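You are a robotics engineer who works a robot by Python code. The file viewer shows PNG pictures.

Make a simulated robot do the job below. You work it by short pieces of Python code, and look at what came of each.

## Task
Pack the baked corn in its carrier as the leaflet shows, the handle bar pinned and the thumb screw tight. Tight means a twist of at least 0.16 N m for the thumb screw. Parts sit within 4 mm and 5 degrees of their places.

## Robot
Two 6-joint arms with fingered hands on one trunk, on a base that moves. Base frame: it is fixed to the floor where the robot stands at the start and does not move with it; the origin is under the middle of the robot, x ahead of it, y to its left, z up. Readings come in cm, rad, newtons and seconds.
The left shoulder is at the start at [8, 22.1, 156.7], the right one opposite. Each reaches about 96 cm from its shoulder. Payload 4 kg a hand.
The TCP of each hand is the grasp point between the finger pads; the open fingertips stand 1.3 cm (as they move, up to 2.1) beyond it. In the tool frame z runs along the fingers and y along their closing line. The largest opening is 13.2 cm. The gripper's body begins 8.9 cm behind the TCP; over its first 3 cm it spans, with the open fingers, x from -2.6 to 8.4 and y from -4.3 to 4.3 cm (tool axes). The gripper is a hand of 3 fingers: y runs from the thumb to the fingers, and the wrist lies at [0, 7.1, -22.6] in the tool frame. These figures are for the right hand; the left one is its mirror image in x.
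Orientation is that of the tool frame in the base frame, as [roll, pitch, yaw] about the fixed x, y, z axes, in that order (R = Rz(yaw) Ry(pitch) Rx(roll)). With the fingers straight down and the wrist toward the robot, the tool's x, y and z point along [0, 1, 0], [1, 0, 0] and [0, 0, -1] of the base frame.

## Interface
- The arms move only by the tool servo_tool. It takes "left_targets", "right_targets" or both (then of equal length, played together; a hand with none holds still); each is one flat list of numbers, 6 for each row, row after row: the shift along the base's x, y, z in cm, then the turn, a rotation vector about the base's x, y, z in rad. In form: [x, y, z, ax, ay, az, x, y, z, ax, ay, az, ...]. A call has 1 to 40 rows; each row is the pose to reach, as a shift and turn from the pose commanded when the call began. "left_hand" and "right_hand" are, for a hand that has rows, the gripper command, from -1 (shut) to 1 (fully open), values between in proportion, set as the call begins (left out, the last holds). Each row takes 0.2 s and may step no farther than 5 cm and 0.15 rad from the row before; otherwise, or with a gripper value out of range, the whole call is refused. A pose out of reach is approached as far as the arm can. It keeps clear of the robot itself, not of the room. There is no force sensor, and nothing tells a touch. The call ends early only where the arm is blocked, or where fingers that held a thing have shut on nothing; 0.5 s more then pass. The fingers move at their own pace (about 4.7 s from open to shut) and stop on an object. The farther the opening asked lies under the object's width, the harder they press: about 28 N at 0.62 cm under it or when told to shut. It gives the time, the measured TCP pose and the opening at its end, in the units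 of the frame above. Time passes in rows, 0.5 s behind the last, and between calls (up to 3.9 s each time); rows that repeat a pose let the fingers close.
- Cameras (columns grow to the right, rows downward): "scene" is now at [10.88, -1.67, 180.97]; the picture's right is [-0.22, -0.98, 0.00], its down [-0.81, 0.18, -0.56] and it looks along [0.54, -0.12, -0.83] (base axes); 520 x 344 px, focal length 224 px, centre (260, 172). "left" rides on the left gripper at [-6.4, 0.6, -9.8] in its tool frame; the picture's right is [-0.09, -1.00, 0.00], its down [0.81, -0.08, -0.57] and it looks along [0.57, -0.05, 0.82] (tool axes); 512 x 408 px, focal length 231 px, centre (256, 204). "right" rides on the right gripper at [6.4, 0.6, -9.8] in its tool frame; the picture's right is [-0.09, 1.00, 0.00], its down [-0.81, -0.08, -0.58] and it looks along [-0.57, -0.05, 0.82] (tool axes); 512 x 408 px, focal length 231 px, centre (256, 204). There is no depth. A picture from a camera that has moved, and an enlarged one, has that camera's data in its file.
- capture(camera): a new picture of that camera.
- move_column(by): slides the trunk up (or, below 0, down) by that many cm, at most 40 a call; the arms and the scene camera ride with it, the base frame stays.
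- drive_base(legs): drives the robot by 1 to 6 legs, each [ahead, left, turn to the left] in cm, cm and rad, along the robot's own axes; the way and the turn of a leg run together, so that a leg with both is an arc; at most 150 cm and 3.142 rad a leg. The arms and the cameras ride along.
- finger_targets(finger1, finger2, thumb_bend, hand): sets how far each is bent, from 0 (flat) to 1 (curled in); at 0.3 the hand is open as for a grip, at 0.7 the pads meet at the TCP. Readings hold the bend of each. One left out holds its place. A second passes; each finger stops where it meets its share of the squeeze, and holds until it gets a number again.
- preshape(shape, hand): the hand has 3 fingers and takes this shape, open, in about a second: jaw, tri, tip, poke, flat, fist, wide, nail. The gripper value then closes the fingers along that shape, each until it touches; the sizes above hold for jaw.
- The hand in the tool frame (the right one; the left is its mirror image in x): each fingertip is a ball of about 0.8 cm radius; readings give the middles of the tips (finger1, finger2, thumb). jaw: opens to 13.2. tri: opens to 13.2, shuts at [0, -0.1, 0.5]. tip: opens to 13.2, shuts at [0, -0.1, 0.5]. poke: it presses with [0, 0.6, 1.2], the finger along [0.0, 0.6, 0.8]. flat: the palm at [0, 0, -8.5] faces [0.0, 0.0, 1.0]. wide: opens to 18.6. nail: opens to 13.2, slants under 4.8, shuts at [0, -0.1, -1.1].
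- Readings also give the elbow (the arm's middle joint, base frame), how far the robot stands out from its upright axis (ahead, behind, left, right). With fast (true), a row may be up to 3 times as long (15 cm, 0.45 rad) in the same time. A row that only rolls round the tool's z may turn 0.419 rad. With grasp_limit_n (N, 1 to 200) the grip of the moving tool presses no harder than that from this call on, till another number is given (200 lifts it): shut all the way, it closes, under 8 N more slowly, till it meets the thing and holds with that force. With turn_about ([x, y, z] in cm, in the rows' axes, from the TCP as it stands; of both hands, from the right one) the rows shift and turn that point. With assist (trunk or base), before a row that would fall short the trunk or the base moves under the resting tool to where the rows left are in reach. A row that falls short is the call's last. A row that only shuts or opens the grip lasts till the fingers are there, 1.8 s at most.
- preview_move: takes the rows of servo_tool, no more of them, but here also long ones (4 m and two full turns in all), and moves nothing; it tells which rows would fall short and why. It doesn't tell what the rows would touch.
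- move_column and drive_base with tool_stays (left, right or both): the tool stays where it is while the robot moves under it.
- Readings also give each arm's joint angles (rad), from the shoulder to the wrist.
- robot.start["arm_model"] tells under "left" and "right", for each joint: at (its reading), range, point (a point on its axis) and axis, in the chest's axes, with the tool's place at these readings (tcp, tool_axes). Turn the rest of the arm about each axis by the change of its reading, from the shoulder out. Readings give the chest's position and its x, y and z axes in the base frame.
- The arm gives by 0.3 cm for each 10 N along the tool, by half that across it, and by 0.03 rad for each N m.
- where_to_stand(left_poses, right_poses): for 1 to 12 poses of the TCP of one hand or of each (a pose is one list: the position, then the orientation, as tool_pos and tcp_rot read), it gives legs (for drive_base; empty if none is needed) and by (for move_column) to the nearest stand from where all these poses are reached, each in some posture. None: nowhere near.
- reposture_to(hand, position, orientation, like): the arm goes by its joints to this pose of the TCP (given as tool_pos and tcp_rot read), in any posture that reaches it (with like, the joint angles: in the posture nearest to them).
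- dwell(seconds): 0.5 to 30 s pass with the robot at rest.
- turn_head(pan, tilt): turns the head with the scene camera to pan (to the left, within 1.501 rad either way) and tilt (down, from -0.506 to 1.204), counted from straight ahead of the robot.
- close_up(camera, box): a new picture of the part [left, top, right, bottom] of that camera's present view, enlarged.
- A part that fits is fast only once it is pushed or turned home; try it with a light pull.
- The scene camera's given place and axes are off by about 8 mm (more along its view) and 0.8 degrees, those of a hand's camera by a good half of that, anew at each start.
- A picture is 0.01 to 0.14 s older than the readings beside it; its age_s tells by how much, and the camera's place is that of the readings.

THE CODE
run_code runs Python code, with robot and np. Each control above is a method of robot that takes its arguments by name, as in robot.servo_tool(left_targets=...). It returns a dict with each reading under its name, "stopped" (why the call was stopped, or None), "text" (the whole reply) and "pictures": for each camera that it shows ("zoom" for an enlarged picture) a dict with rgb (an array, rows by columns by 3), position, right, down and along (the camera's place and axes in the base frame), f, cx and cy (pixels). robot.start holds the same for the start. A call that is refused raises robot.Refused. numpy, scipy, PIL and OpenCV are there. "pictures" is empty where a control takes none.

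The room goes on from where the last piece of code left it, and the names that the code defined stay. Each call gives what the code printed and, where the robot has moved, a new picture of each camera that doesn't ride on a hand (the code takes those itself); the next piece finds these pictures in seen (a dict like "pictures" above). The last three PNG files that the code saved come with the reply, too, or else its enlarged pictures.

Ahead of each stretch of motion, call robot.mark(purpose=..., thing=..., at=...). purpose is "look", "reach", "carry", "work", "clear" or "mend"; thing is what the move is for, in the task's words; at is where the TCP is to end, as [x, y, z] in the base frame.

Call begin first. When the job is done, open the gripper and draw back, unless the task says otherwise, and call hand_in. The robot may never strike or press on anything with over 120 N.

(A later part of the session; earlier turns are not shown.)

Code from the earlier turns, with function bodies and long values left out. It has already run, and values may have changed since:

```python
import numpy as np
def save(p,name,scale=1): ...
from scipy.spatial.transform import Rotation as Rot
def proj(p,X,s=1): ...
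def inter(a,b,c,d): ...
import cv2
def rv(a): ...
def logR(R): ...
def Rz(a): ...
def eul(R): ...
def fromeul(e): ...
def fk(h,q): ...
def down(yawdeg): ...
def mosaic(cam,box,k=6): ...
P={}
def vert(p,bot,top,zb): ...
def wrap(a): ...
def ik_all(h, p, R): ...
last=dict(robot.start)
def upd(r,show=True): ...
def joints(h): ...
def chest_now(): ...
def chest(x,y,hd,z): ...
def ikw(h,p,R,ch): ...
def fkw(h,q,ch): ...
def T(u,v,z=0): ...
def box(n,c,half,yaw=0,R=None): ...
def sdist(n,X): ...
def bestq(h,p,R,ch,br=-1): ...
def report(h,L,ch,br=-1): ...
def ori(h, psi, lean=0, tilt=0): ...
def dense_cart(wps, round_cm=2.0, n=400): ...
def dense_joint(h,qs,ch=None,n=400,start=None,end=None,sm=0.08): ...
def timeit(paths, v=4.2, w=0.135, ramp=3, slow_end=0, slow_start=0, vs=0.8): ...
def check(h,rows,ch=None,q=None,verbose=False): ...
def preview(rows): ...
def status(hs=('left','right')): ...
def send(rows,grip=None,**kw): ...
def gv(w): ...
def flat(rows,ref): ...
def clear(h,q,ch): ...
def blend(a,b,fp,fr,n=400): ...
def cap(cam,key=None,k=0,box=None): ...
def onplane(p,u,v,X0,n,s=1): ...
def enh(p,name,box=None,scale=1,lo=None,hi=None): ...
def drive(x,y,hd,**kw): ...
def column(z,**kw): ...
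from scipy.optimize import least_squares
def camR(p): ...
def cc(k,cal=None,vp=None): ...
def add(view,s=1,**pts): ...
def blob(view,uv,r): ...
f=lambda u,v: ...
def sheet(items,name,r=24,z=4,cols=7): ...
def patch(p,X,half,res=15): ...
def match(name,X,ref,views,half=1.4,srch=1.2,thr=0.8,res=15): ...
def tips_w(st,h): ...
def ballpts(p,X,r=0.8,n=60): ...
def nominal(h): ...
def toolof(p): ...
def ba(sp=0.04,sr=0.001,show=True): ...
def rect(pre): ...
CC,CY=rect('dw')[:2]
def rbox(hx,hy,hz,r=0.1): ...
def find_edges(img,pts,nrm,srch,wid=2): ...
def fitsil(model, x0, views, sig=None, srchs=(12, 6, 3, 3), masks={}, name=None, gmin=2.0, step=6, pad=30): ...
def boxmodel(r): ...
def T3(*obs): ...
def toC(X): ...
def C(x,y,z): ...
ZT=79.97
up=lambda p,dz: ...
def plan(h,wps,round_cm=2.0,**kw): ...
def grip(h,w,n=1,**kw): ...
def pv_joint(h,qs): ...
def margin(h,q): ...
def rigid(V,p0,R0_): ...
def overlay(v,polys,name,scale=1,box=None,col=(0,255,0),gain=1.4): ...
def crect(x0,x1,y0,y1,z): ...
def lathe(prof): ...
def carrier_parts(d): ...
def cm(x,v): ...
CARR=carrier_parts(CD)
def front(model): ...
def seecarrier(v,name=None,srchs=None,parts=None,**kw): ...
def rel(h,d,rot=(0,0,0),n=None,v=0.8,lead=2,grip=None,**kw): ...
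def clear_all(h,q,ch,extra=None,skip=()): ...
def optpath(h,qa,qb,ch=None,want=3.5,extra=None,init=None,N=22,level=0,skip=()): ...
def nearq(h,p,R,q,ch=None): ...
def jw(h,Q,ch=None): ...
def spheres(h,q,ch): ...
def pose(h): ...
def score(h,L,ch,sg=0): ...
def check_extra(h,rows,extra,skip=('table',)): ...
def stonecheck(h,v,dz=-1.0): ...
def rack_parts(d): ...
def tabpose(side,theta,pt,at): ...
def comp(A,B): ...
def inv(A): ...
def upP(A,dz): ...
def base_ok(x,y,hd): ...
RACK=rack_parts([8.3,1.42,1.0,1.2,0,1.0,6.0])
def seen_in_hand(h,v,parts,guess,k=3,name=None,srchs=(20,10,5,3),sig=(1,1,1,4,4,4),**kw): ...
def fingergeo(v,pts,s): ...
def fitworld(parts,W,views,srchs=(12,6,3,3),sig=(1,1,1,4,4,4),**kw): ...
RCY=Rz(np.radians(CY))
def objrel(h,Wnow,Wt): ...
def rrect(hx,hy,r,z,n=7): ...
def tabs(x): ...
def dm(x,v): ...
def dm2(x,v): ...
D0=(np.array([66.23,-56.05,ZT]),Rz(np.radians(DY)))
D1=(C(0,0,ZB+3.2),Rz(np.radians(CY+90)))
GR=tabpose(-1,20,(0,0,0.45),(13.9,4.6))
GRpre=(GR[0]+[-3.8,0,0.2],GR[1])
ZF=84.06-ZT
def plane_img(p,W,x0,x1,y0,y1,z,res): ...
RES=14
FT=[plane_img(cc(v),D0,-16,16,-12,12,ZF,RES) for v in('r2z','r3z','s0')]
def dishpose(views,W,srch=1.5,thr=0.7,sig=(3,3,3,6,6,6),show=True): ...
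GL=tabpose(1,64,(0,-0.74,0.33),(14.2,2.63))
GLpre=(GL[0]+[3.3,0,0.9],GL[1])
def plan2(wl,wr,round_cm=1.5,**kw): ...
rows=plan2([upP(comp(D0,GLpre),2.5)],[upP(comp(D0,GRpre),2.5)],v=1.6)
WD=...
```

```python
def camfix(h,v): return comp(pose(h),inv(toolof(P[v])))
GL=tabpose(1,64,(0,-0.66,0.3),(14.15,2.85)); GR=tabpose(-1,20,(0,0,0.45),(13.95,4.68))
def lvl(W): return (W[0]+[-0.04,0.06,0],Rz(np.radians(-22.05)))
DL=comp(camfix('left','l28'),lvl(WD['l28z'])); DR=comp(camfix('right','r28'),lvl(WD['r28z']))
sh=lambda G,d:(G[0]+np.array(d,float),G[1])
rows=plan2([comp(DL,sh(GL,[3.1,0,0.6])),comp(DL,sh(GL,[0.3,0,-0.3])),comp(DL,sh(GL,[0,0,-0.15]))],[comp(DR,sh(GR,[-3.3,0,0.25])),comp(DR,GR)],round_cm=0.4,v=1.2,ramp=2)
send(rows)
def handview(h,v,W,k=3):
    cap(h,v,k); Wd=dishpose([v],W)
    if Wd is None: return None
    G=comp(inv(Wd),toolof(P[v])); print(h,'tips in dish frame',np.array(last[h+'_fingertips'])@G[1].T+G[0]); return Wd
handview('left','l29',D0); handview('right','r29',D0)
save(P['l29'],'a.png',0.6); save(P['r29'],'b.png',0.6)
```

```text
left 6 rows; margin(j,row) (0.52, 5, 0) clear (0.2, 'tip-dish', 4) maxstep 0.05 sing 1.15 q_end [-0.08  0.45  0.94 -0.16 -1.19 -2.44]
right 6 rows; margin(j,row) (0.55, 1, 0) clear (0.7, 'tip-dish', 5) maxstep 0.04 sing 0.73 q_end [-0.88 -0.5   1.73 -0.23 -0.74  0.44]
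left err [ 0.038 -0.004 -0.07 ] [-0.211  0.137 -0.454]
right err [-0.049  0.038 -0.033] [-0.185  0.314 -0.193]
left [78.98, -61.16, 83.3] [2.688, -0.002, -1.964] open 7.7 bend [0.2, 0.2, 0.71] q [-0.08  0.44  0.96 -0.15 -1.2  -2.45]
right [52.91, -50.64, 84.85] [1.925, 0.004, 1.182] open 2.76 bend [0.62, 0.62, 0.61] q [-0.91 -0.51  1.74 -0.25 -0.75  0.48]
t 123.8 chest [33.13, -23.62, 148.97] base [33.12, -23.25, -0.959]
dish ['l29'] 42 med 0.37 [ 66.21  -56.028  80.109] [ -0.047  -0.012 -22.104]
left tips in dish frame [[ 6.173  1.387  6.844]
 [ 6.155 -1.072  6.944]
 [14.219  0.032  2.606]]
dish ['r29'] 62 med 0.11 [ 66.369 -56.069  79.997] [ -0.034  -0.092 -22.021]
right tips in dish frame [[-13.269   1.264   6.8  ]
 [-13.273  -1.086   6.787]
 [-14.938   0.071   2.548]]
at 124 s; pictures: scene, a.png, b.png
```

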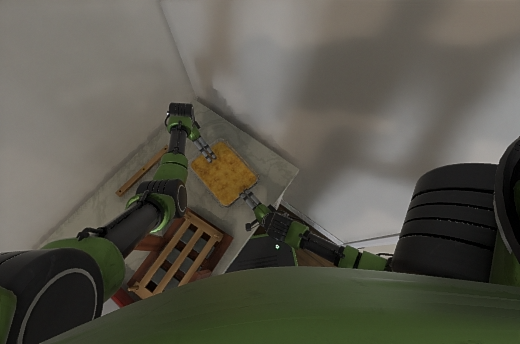

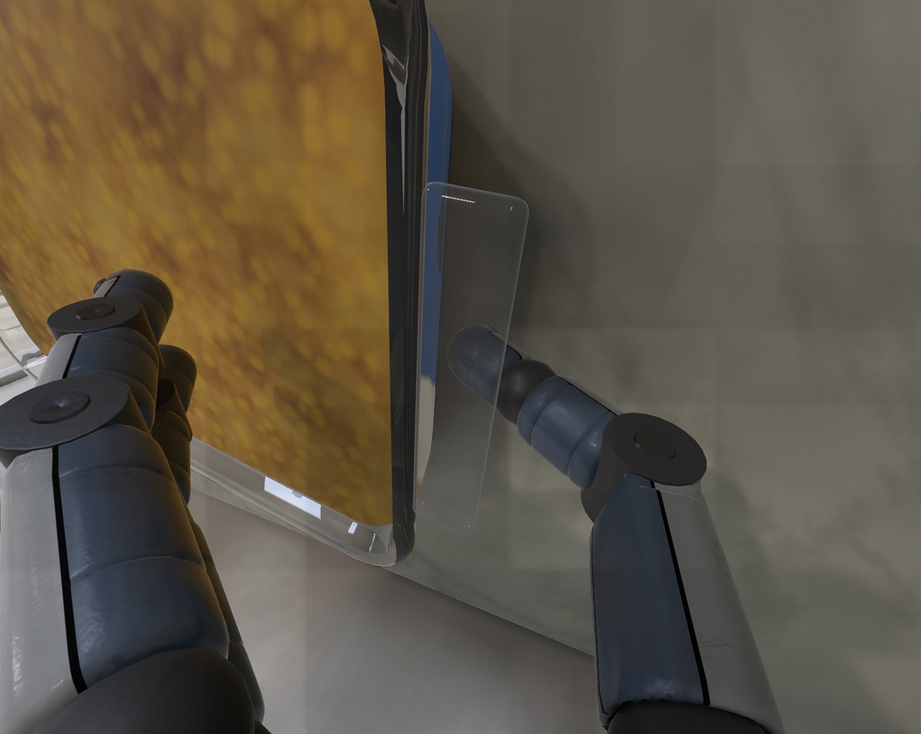

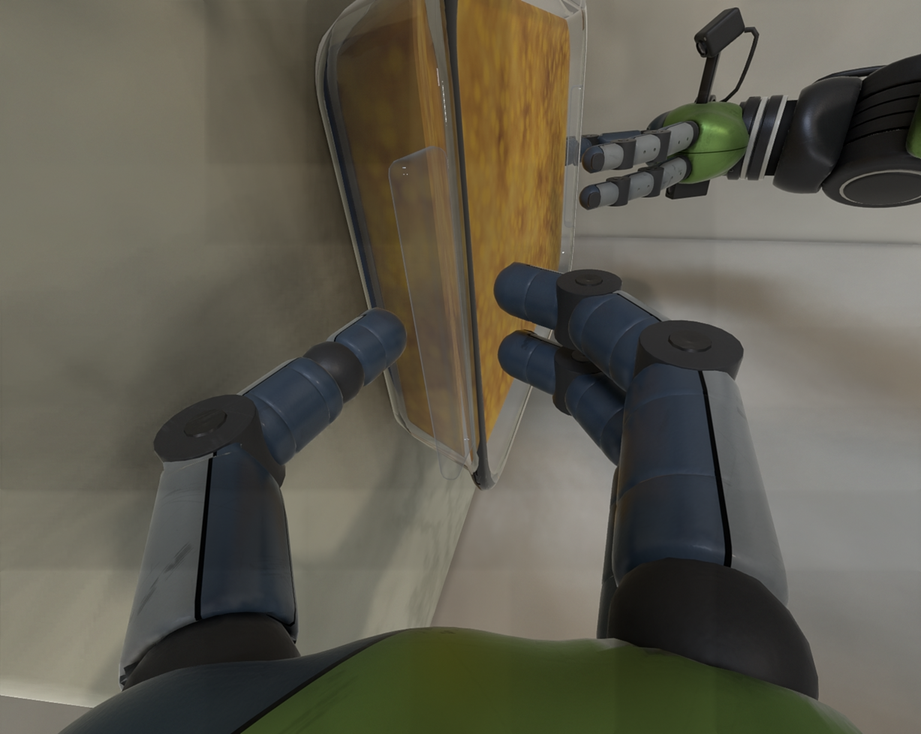

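```python
rel('right',D0[1]@[0.17,0,0],n=3,grip=0,grasp_limit_n=24)
handview('right','r30',D0)
def rel2(dl,dr,n,rl=(0,0,0),rr=(0,0,0),**kw):
    a={}
    for h,d,r in(('left',dl,rl),('right',dr,rr)): a[h+'_targets']=[float(x) for i in range(1,n+1) for x in np.r_[d,np.radians(r)]*i/n]
    p0={h:pose(h) for h in('left','right')}; r=upd(robot.servo_tool(**a,**kw))
    for h in p0: p1=pose(h); print(h,'moved',p1[0]-p0[h][0],np.degrees(logR(p1[1]@p0[h][1].T)))
    status(); return r
save(P['r30'],'c.png',0.6)
if 0.2<last['right_opening']<1.5:
    robot.mark(purpose='carry',thing='dish of baked corn onto the rack',at=comp(D1,GR)[0].tolist())
    rel2([0,0,2.1],[0,0,1.7],5)
    handview('left','l31',upP(D0,1.3)); handview('right','r31',upP(D0,1.3))
    save(P['l31'],'a.png',0.6); save(P['r31'],'b.png',0.6)
```

```text
moved [ 0.054 -0.056  0.004] [-0.081 -0.434  0.183]
right [52.97, -50.59, 84.82] [1.916, 0.002, 1.188] open 0.74 bend [0.69, 0.69, 0.68] q [-0.91 -0.5   1.73 -0.25 -0.74  0.48]
t 126.0 chest [33.14, -23.64, 148.96] base [33.11, -23.24, -0.959]
dish ['r30'] 61 med 0.08 [ 66.258 -56.176  80.005] [ -0.015  -0.045 -22.052]
right tips in dish frame [[-13.516   1.292   5.673]
 [-13.511  -1.208   5.677]
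 [-14.448   0.048   3.748]]
left moved [ 0.069 -0.11   1.959] [-0.012  0.092  0.014]
right moved [-0.127 -0.021  1.534] [ 0.126  0.375 -0.104]
left [79.02, -61.16, 85.19] [2.682, -0.004, -1.962] open 7.27 bend [0.2, 0.2, 0.74] q [-0.07  0.42  1.04 -0.14 -1.26 -2.47]
right [52.9, -50.68, 86.36] [1.922, 0.003, 1.185] open 0.78 bend [0.71, 0.71, 0.67] q [-0.91 -0.53  1.8  -0.24 -0.79  0.46]
t 127.6 chest [33.2, -23.83, 148.94] base [33.11, -23.24, -0.959]
dish ['l31'] 48 med 0.29 [ 66.044 -55.887  81.445] [  0.118  -1.514 -22.105]
left tips in dish frame [[ 6.606  1.386  7.103]
 [ 6.59  -1.073  7.208]
 [14.157  0.125  3.01 ]]
dish ['r31'] 63 med 0.11 [ 66.079 -56.109  81.489] [  0.11   -1.364 -22.013]
right tips in dish frame [[-13.609   1.314   5.661]
 [-13.675  -1.066   5.633]
 [-14.46    0.055   3.691]]
at 128 s; pictures: scene, c.png, a.png, b.png
```

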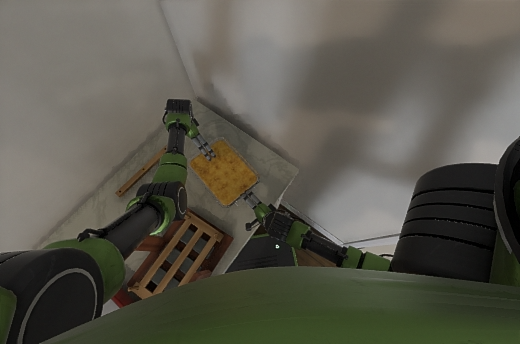

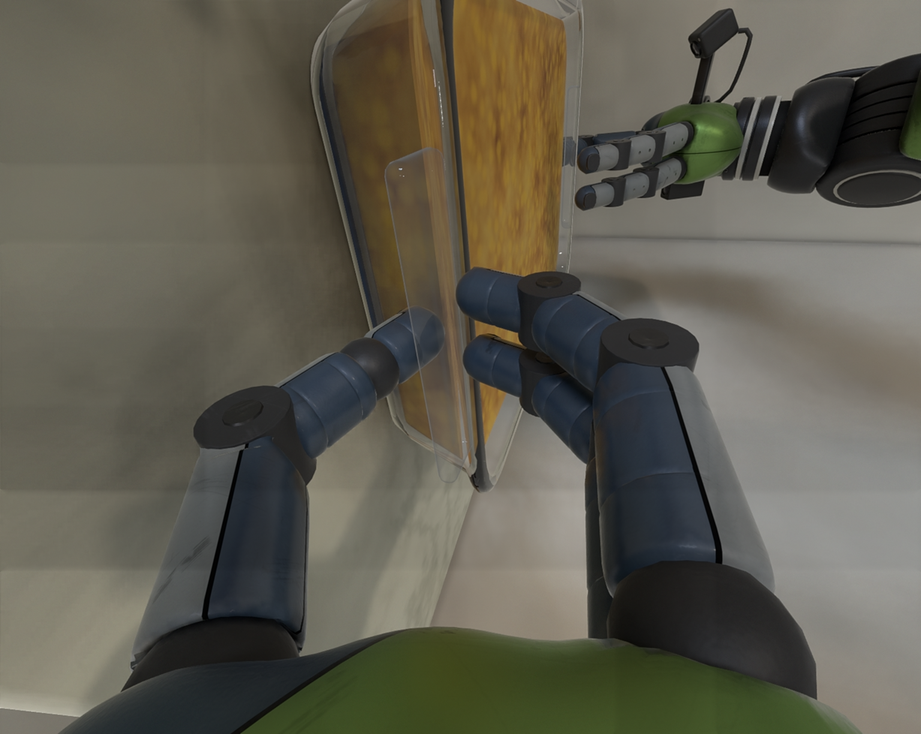

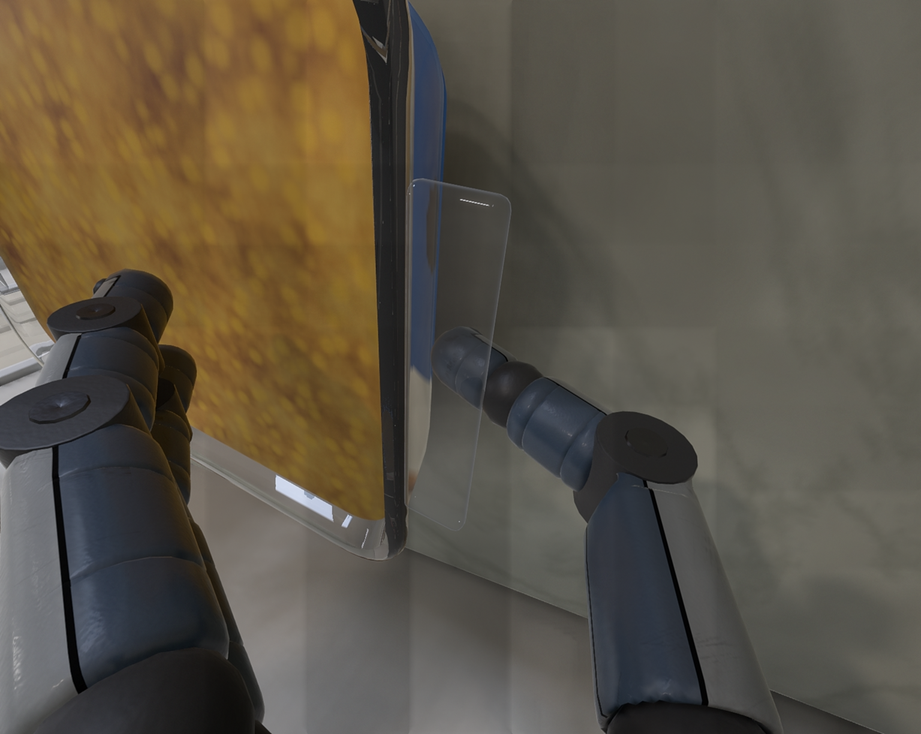

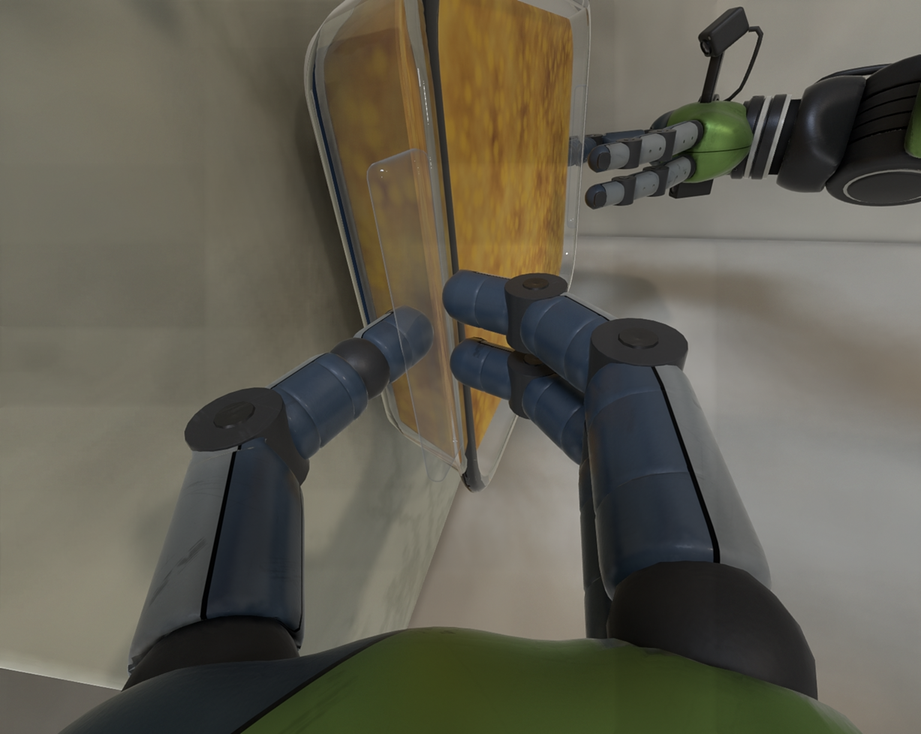

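```python
column(158)
Wg=(np.array([66.07,-56.05,90.5]),fromeul(np.radians([0.1,-1.4,-22.05])))
Wl=handview('left','l32',Wg); Wr=handview('right','r32',Wg); print(last['left_fingertips'],last['right_fingertips'])
save(P['l32'],'a.png',0.5); save(P['r32'],'b.png',0.5)
```

```text
left [79.0, -61.27, 94.16] [2.682, -0.004, -1.962] open 7.79 bend [0.2, 0.2, 0.68] q [-0.08  0.42  1.04 -0.15 -1.26 -2.46]
right [52.85, -50.67, 95.52] [1.921, 0.002, 1.188] open 0.72 bend [0.71, 0.71, 0.67] q [-0.91 -0.53  1.8  -0.24 -0.78  0.46]
t 129.3 chest [33.31, -23.71, 157.96] base [33.11, -23.24, -0.959]
dish ['l32'] 50 med 0.30 [ 66.135 -56.027  90.392] [ -0.155  -0.438 -22.046]
left tips in dish frame [[ 6.469  1.36   7.356]
 [ 6.454 -1.099  7.448]
 [14.651  0.066  3.166]]
dish ['r32'] 63 med 0.11 [ 66.147 -56.213  90.382] [ -0.214  -0.524 -22.141]
right tips in dish frame [[-13.758   1.316   5.72 ]
 [-13.814  -1.064   5.679]
 [-14.565   0.064   3.728]]
[[-1.26, 8.4, 0.02], [1.2, 8.44, -0.06], [-0.02, -0.8, 0.06]] [[1.24, 0.6, 0.4], [-1.14, 0.54, 0.36], [-0.01, -1.55, 0.34]]
at 129 s; pictures: scene, a.png, b.png
```

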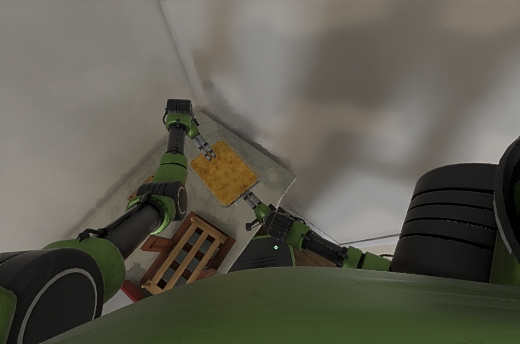

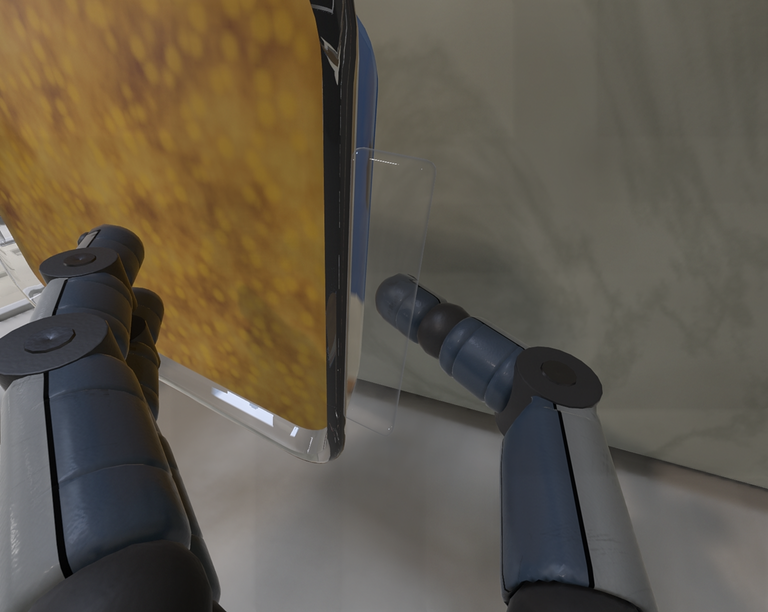

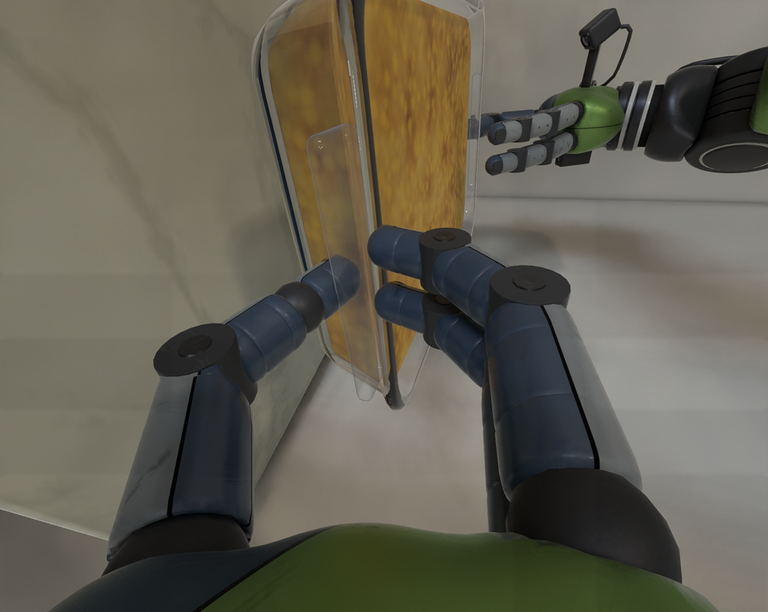

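```python
rel2(D0[1]@[-0.5,0,0],[0,0,0],2)
Wl=handview('left','l33',Wl); Wr=handview('right','r33',Wr); print(last['left_fingertips'],last['right_fingertips'])
save(P['l33'],'a.png',0.5); save(P['r33'],'b.png',0.5)
```

```text
left moved [-0.32   0.135  0.152] [-0.146 -0.129 -0.068]
right moved [-0.22   0.039 -0.091] [-0.029  0.111 -0.096]
left [78.76, -61.14, 94.37] [2.686, -0.005, -1.962] open 7.92 bend [0.2, 0.2, 0.67] q [-0.08  0.41  1.06 -0.15 -1.27 -2.46]
right [52.68, -50.68, 95.5] [1.923, 0.003, 1.186] open 0.82 bend [0.71, 0.72, 0.66] q [-0.91 -0.53  1.8  -0.24 -0.78  0.47]
t 130.1 chest [33.28, -23.72, 157.96] base [33.11, -23.24, -0.959]
dish ['l33'] 51 med 0.25 [ 65.842 -55.909  90.409] [ -0.059  -0.571 -22.168]
left tips in dish frame [[ 6.371  1.392  7.399]
 [ 6.356 -1.067  7.5  ]
 [14.659  0.13   3.158]]
dish ['r33'] 63 med 0.11 [ 65.874 -56.103  90.286] [ -0.14   -0.782 -22.078]
right tips in dish frame [[-13.825   1.26    5.741]
 [-13.78   -1.06    5.678]
 [-14.54    0.064   3.727]]
[[-1.26, 8.4, 0.02], [1.2, 8.44, -0.06], [-0.07, -0.92, 0.06]] [[1.18, 0.59, 0.29], [-1.14, 0.54, 0.36], [-0.01, -1.55, 0.34]]
at 130 s; pictures: scene, a.png, b.png
```

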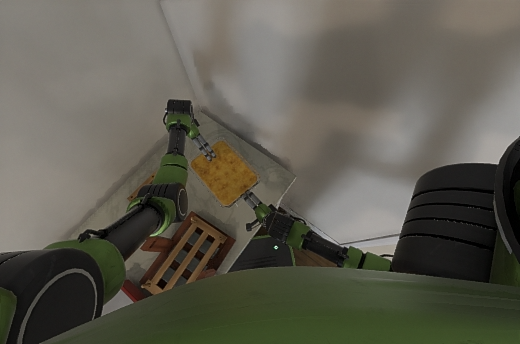

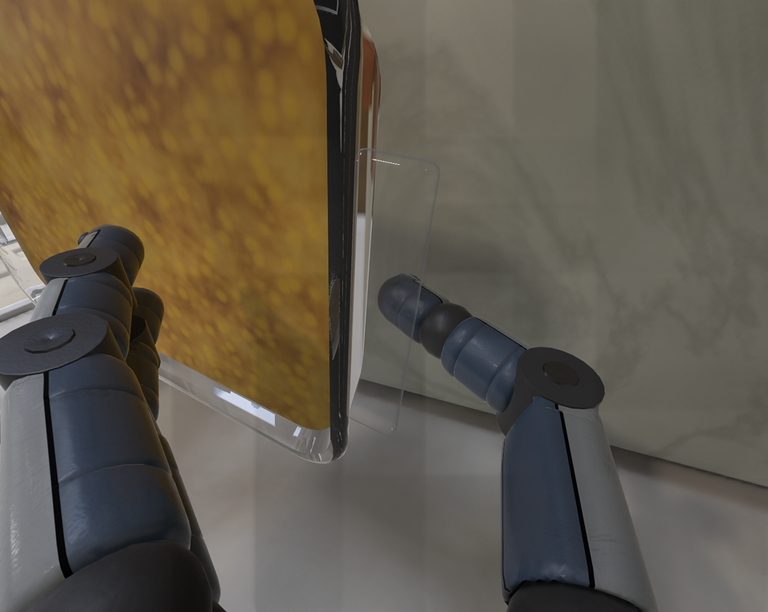

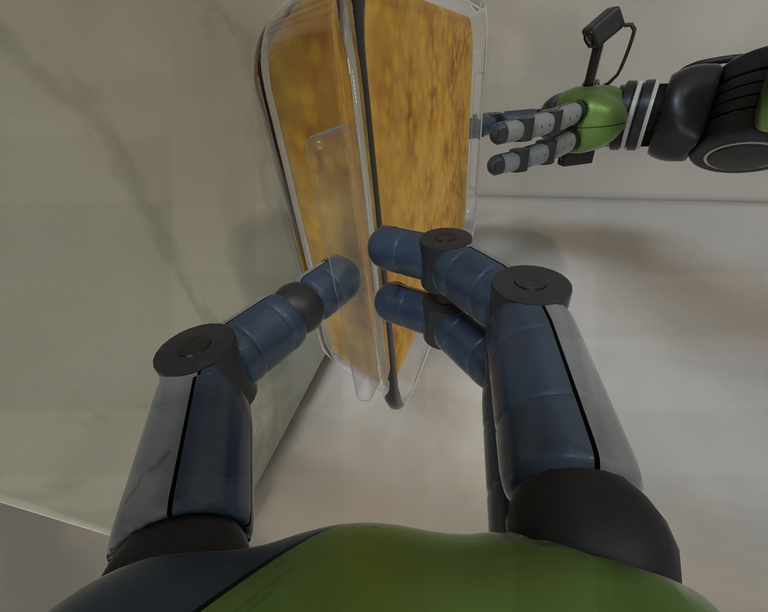

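```python
def dishrows(Wnow,wps,round_cm=2.5,pre=0.2,**kw):
    Dp=dense_cart([Wnow]+wps,round_cm); out={}
    for h,s_ in(('left',-1),('right',1)):
        p,R=pose(h); dlt=Wnow[1][:,0]*pre*s_; G=comp(inv(Wnow),(p+dlt,R))
        out[h]=[(comp(d,G)[0]-dlt,comp(d,G)[1]) for d in Dp]
    rows=timeit(out,**kw); check('left',rows['left']);check('right',rows['right']); return rows
Wn=((Wl[0]+Wr[0])/2,fromeul(np.radians([-0.1,-0.65,-22.12])))
chn=chest(*last['chest position'][:2],np.degrees(last['robot x, y, heading'][2]),158)
ST5=(*T(29,-23)[:2],-22,158); ch5=chest(*ST5)
Wt=comp(chn,comp(inv(ch5),upP(D1,18))); print(Wt[0],np.degrees(eul(Wt[1])))
rows=dishrows(Wn,[Wt],v=2,w=0.06,ramp=5); preview(rows)
DISHS=np.array([(x,y,z,0.3) for x in np.linspace(-15.4,15.4,9) for y in(-9.6,0,9.6) for z in(0.3,4.8)])
check_extra('d',dense_cart([Wn,Wt],0,30),DISHS,skip=('table','dish'))
```

```text
[ 71.016 -37.389 102.37 ] [ 0.     0.    51.154]
left 26 rows; margin(j,row) (0.15, 1, 25) clear (7.8, 'tip-dish', 0) maxstep 0.07 sing 1.27 q_end [ 0.72 -0.27  2.2  -0.21 -1.82 -2.08]
right 26 rows; margin(j,row) (0.34, 4, 25) clear (6.6, 'tip-dish', 0) maxstep 0.17 sing 0.77 q_end [-0.38 -0.04  1.77  0.51 -1.66 -1.41]
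every row is in reach
left fingertips at the last pose, as now bent (base frame): [[73.8, -31.7, 110.1], [75.6, -33.2, 110.1], [79.9, -26.0, 105.9]]
right fingertips at the last pose, as now bent (base frame): [[61.9, -47.2, 108.3], [63.7, -48.7, 108.3], [62.4, -48.4, 106.3]]
load (0.4, 'postB', 25)
at 130 s; pictures: scene
```

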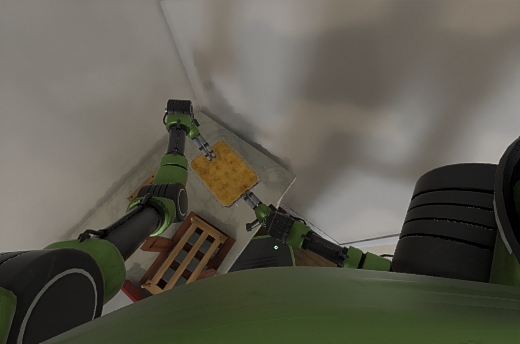

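```python
mid=(np.r_[(Wn[0]*0.55+Wt[0]*0.45)[:2],101.5],Rz(np.radians(6)))
rows=dishrows(Wn,[mid,Wt],round_cm=4,v=1.8,w=0.055,ramp=5)
check_extra('d',dense_cart([Wn,mid,Wt],4,40),DISHS,skip=('table','dish'))
send(rows)
Wl=handview('left','l34',Wt); Wr=handview('right','r34',Wt); print(last['left_fingertips'],last['right_fingertips'])
save(P['l34'],'a.png',0.5); save(P['r34'],'b.png',0.5)
```

```text
left 29 rows; margin(j,row) (0.15, 1, 28) clear (7.8, 'tip-dish', 0) maxstep 0.08 sing 1.28 q_end [ 0.72 -0.27  2.2  -0.21 -1.82 -2.08]
right 29 rows; margin(j,row) (0.34, 4, 28) clear (6.7, 'tip-dish', 0) maxstep 0.12 sing 0.78 q_end [-0.38 -0.04  1.77  0.51 -1.66 -1.41]
load (1.7, 'postB', 34)
left err [ 0.118  0.248 -0.065] [-0.305  0.419  0.295]
right err [ 0.447 -0.299  0.052] [ 0.155  0.255 -0.071]
left [79.76, -26.49, 106.12] [2.664, -0.001, -0.679] open 8.01 bend [0.2, 0.2, 0.67] q [ 0.74 -0.27  2.2  -0.2  -1.83 -2.09]
right [62.45, -48.6, 107.73] [1.933, -0.002, 2.462] open 0.81 bend [0.71, 0.71, 0.66] q [-0.38 -0.02  1.76  0.51 -1.67 -1.4 ]
t 136.5 chest [33.51, -23.54, 158.01] base [33.11, -23.24, -0.959]
dish ['l34'] 50 med 0.23 [ 71.325 -37.338 102.476] [ 0.361  0.472 51.613]
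left tips in dish frame [[ 6.272  1.429  7.434]
 [ 6.251 -1.03   7.543]
 [14.589  0.062  3.238]]
dish ['r34'] 58 med 0.12 [ 71.414 -37.349 102.297] [ 0.435  0.434 51.689]
right tips in dish frame [[-13.642   1.238   5.639]
 [-13.745  -1.062   5.605]
 [-14.35    0.126   3.77 ]]
[[-1.26, 8.4, 0.02], [1.2, 8.44, -0.06], [0.0, -0.93, 0.01]] [[1.16, 0.61, 0.42], [-1.14, 0.54, 0.36], [0.05, -1.39, 0.42]]
at 136 s; pictures: scene, a.png, b.png
```

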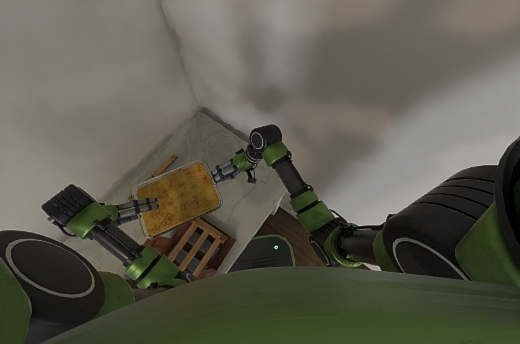

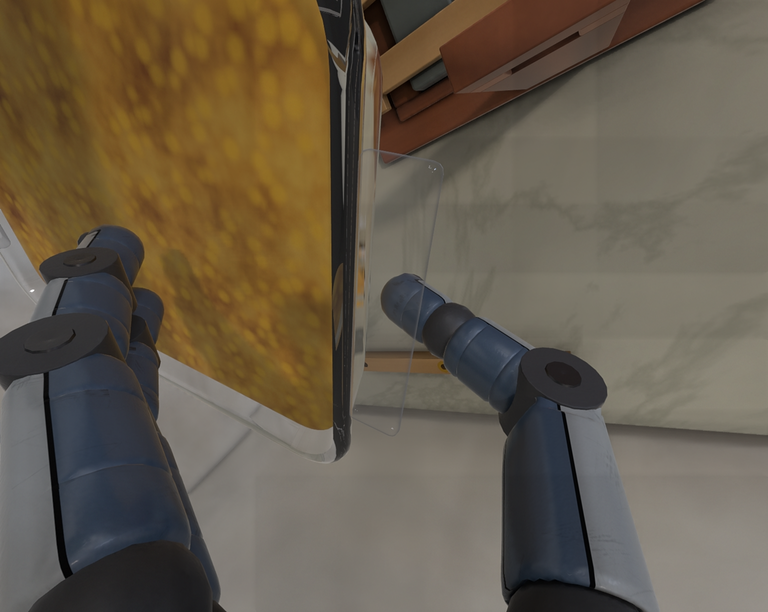

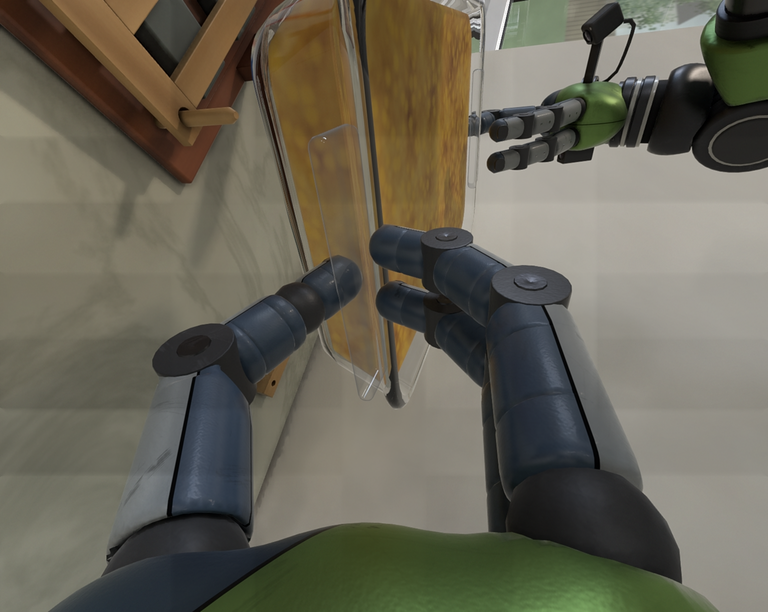

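```python
def avg(A,B): return (A[0]+B[0])/2,rv(logR(B[1]@A[1].T)/2)@A[1]
Wn=avg(Wl,Wr); chn=chest(*last['chest position'][:2],np.degrees(last['robot x, y, heading'][2]),158)
Wy=(Wn[0],Rz(eul(Wn[1])[2])); tgt=comp(comp((C(0,0,Wn[0][2]),D1[1]),inv(Wy)),chn); hd=np.degrees(eul(tgt[1])[2]); print(tgt[0],hd)
for t in np.linspace(0,1,6):
    c=chest(*(chn[0]*(1-t)+tgt[0]*t)[:2],-55*(1-t)+hd*t,158); print(clear('left',joints('left'),c),clear('right',joints('right'),c))
drive(tgt[0][0],tgt[0][1],hd)
Wg=(C(0,0,Wn[0][2]),D1[1])
Wl=handview('left','l35',Wg); Wr=handview('right','r35',Wg)
cap('scene','s35',6,[130,135,270,268]); Ws=dishpose(['s35'],Wg); cs=seecarrier('s35')
for W in(Wl,Wr,Ws): print(toC(W[0]),np.degrees(eul(W[1]))-[0,0,CY+90])
save(P['l35'],'a.png',0.5); save(P['r35'],'b.png',0.5); save(P['s35'],'c.png',1.2)
```

```text
[ 24.118 -27.471 158.   ] -22.496570825315356
(8.0, 'tip-postB') (7.8, 'wrist-rightwall')
(5.4, 'tip-postB') (9.7, 'wrist-rightwall')
(5.7, 'tip-postB') (12.0, 'wrist-rightwall')
(8.1, 'tip-postB') (14.7, 'wrist-rightwall')
(9.4, 'tip-postB') (14.1, 'upper-rightwall')
(12.3, 'tip-postF') (13.3, 'upper-rightwall')
left [64.31, -5.02, 106.08] [2.665, -0.001, -0.108] open 8.01 bend [0.2, 0.2, 0.67] q [ 0.74 -0.27  2.2  -0.2  -1.83 -2.09]
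right [61.8, -32.7, 107.75] [1.932, -0.003, 3.035] open 0.81 bend [0.71, 0.71, 0.66] q [-0.38 -0.02  1.76  0.51 -1.67 -1.4 ]
t 138.3 chest [23.55, -27.56, 158.21] base [23.38, -27.21, -0.391]
dish ['l35'] 51 med 0.33 [ 62.973 -18.535 102.435] [ 0.439  0.379 84.37 ]
left tips in dish frame [[ 6.282  1.431  7.453]
 [ 6.263 -1.028  7.567]
 [14.594  0.061  3.249]]
dish ['r35'] 57 med 0.14 [ 63.24  -18.633 102.469] [ 0.346  0.394 84.494]
right tips in dish frame [[-13.646   1.237   5.635]
 [-13.751  -1.062   5.602]
 [-14.353   0.125   3.766]]
dish ['s35'] 102 med 0.12 [ 63.287 -18.552 102.245] [ 0.339  0.229 84.485]
fit [ 0.044 -0.058 -0.001  0.007 -0.207  0.01 ] n 622 inl 0.63
[ -0.524   0.217 102.435] [0.439 0.379 0.269]
[ -0.249   0.147 102.469] [0.346 0.394 0.393]
[ -0.21    0.232 102.245] [0.339 0.229 0.384]
at 138 s; pictures: scene, a.png, b.png, c.png
```

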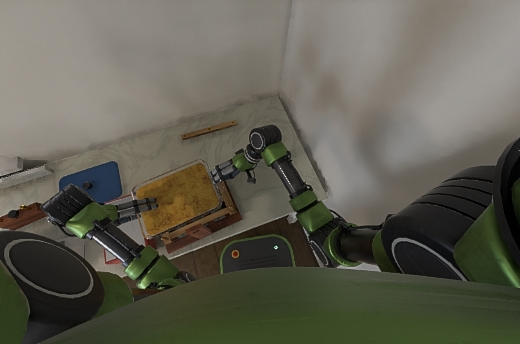

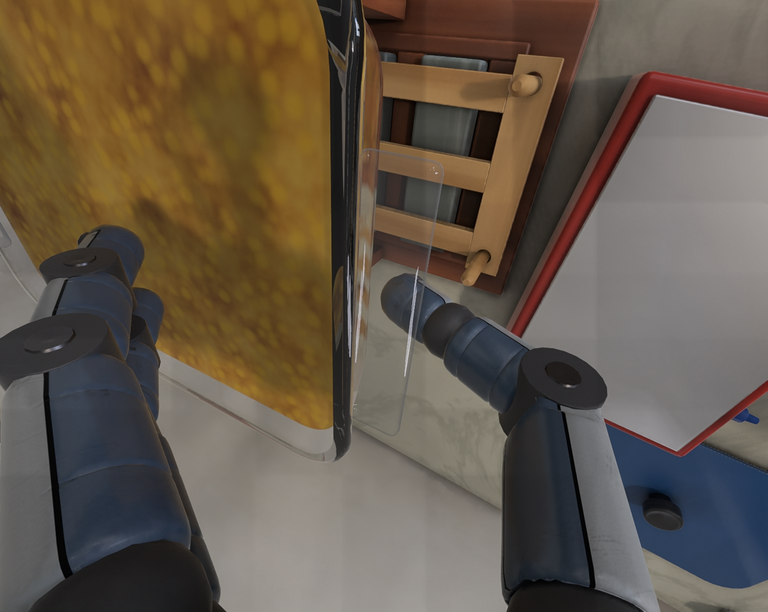

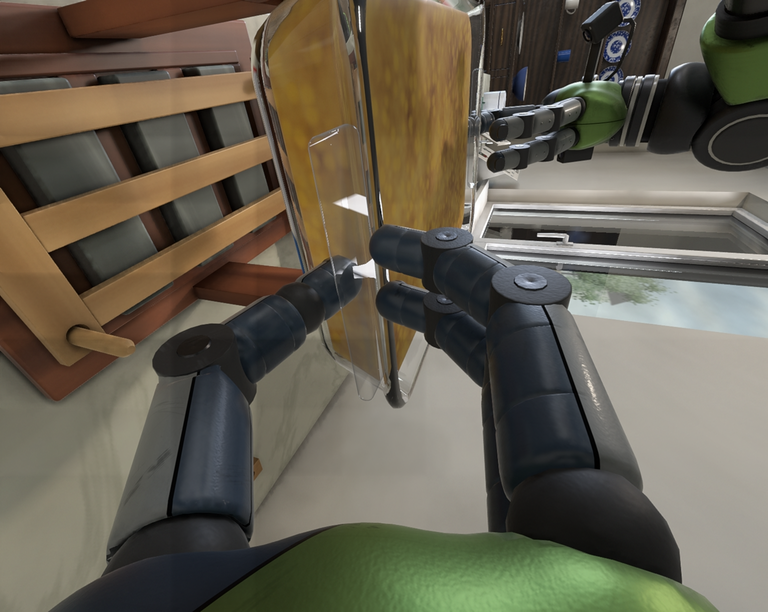

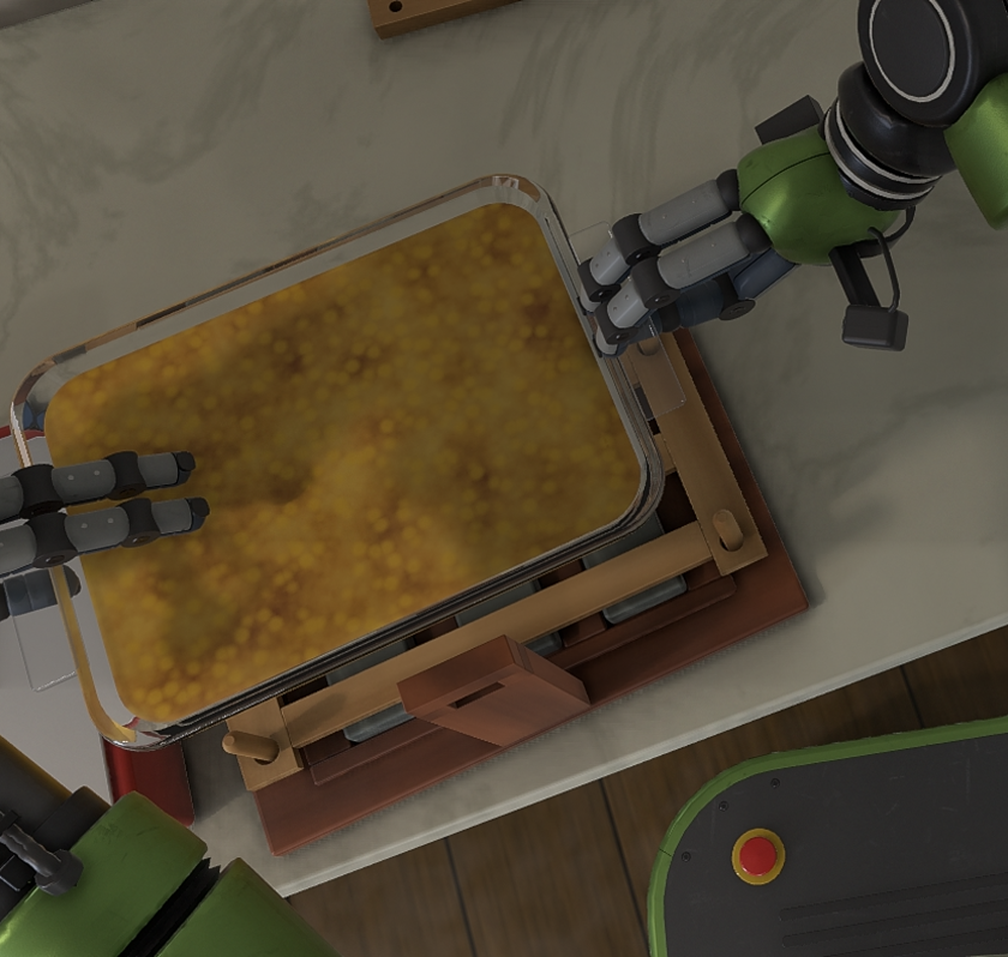

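```python
DOFF=(np.array([-0.07,0.045,0]),np.eye(3))
CARR2=CARR[:7]+[b+[0,0,3.4] for b in RACK]
def relC(W,v,parts=CARR[:7],srchs=None):
    c0=np.array([CC[0],CC[1],ZT])
    x=fitsil(front(rigid(parts,c0,RCY)),np.zeros(6),[v],sig=[.5,.5,.2,.15,.15,.3],srchs=srchs or ((10,5,3) if P[v]['cam']!='scene' else (6,4,3)),step=8,gmin=1.2)
    Wc=comp(inv((c0+x[:3],rv(np.radians(x[3:]))@RCY)),W); print('   ',v,'in carrier',Wc[0]+[0,0,ZT],np.degrees(eul(Wc[1]))); return comp((c0,RCY),Wc)
Ws_=[relC(comp(W,DOFF),v) for W,v in((Wl,'l35'),(Wr,'r35'),(Ws,'s35'))]
Wn=(np.mean([w[0] for w in Ws_],0),Rot.from_matrix([w[1] for w in Ws_]).mean().as_matrix()); print(toC(Wn[0]))
rows=dishrows(Wn,[upP(D1,15.5),upP(D1,2.6)],round_cm=0.5,v=1.6,ramp=4); preview(rows)
```

```text
fit [-0.184 -0.022 -0.159 -0.022  0.035 -0.082] n 272 inl 0.66
    l35 in carrier [ -0.401   0.177 102.595] [ 0.406  0.353 90.351]
fit [-0.027 -0.111  0.094 -0.031 -0.087 -0.028] n 411 inl 0.70
    r35 in carrier [ -0.243   0.181 102.377] [ 0.436  0.371 90.421]
fit [ 0.061 -0.034 -0.092  0.055 -0.245  0.058] n 306 inl 0.76
    s35 in carrier [ -0.225   0.221 102.338] [ 0.577  0.308 90.327]
[ -0.29    0.193 102.437]
left 13 rows; margin(j,row) (0.13, 1, 4) clear (-0.9, 'tip-red', 10) maxstep 0.05 sing 1.37 q_end [ 0.72 -0.27  1.75 -0.21 -1.37 -1.98]
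right 13 rows; margin(j,row) (0.36, 4, 0) clear (3.7, 'tip-rack', 12) maxstep 0.06 sing 1.24 q_end [-0.37  0.06  1.18  0.54 -1.24 -1.65]
every row is in reach
left fingertips at the last pose, as now bent (base frame): [[62.5, -12.7, 94.7], [64.9, -13.0, 94.7], [64.7, -4.6, 90.4]]
right fingertips at the last pose, as now bent (base frame): [[60.7, -32.1, 92.7], [63.1, -32.5, 92.7], [61.9, -32.9, 90.8]]
at 138 s; pictures: scene
```

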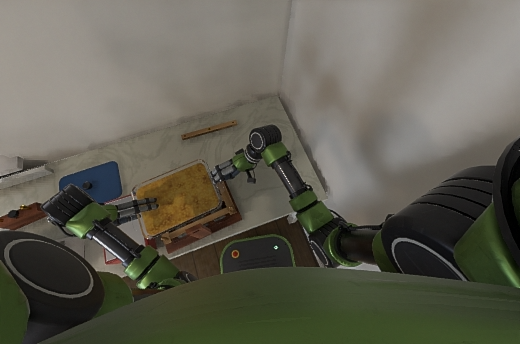

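```python
send(rows)
def dishall(n,Wg):
    Wl=handview('left','l%d'%n,Wg); Wr=handview('right','r%d'%n,Wg); cap('scene','s%d'%n,6,[135,150,265,268]); Ws=dishpose(['s%d'%n],Wg)
    Ws_=[relC(comp(W,DOFF),v+str(n)) for W,v in((Wl,'l'),(Wr,'r'),(Ws,'s')) if W is not None]
    Wn=(np.mean([w[0] for w in Ws_],0),Rot.from_matrix([w[1] for w in Ws_]).mean().as_matrix()); print(toC(Wn[0]),np.degrees(eul(Wn[1]))); return Wn
Wn=dishall(36,upP(D1,2.6))
save(P['l36'],'a.png',0.6); save(P['r36'],'b.png',0.5); save(P['s36'],'c.png',1.2)
```

```text
left err [ 0.181 -0.057 -0.11 ] [ 0.176  0.072 -0.058]
right err [ 0.003 -0.046 -0.034] [ 0.006 -0.124  0.223]
left [64.76, -5.26, 90.58] [2.673, -0.009, -0.114] open 8.01 bend [0.2, 0.2, 0.67] q [ 0.72 -0.28  1.76 -0.21 -1.37 -1.99]
right [61.94, -33.11, 92.1] [1.926, 0.007, 3.032] open 0.81 bend [0.71, 0.71, 0.66] q [-0.37  0.05  1.21  0.55 -1.25 -1.65]
t 141.3 chest [23.86, -27.51, 158.07] base [23.38, -27.2, -0.391]
dish ['l36'] 48 med 0.36 [ 63.459 -18.902  86.888] [-0.109  0.156 83.884]
left tips in dish frame [[ 6.278  1.43   7.411]
 [ 6.257 -1.03   7.515]
 [14.614  0.074  3.251]]
dish ['r36'] 57 med 0.14 [ 63.522 -18.8    87.02 ] [-0.254  0.143 84.071]
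right tips in dish frame [[-13.707   1.263   5.707]
 [-13.733  -1.068   5.596]
 [-14.337   0.116   3.758]]
dish ['s36'] 97 med 0.12 [ 63.593 -18.817  86.765] [-0.102  0.064 84.014]
fit [-0.078 -0.108 -0.004 -0.069 -0.19   0.011] n 371 inl 0.71
    l36 in carrier [ 0.042 -0.058 86.892] [ 0.087  0.107 89.772]
fit [-0.026  0.011  0.101 -0.006 -0.144  0.094] n 418 inl 0.63
    r36 in carrier [ 0.048 -0.068 86.919] [-0.11   0.151 89.876]
fit [ 0.053 -0.041 -0.04   0.011 -0.244 -0.005] n 343 inl 0.71
    s36 in carrier [ 0.048 -0.03  86.804] [ 0.14   0.1   89.919]
[ 0.046 -0.052 86.872] [ 0.039  0.119 83.957]
at 141 s; pictures: scene, a.png, b.png, c.png
```

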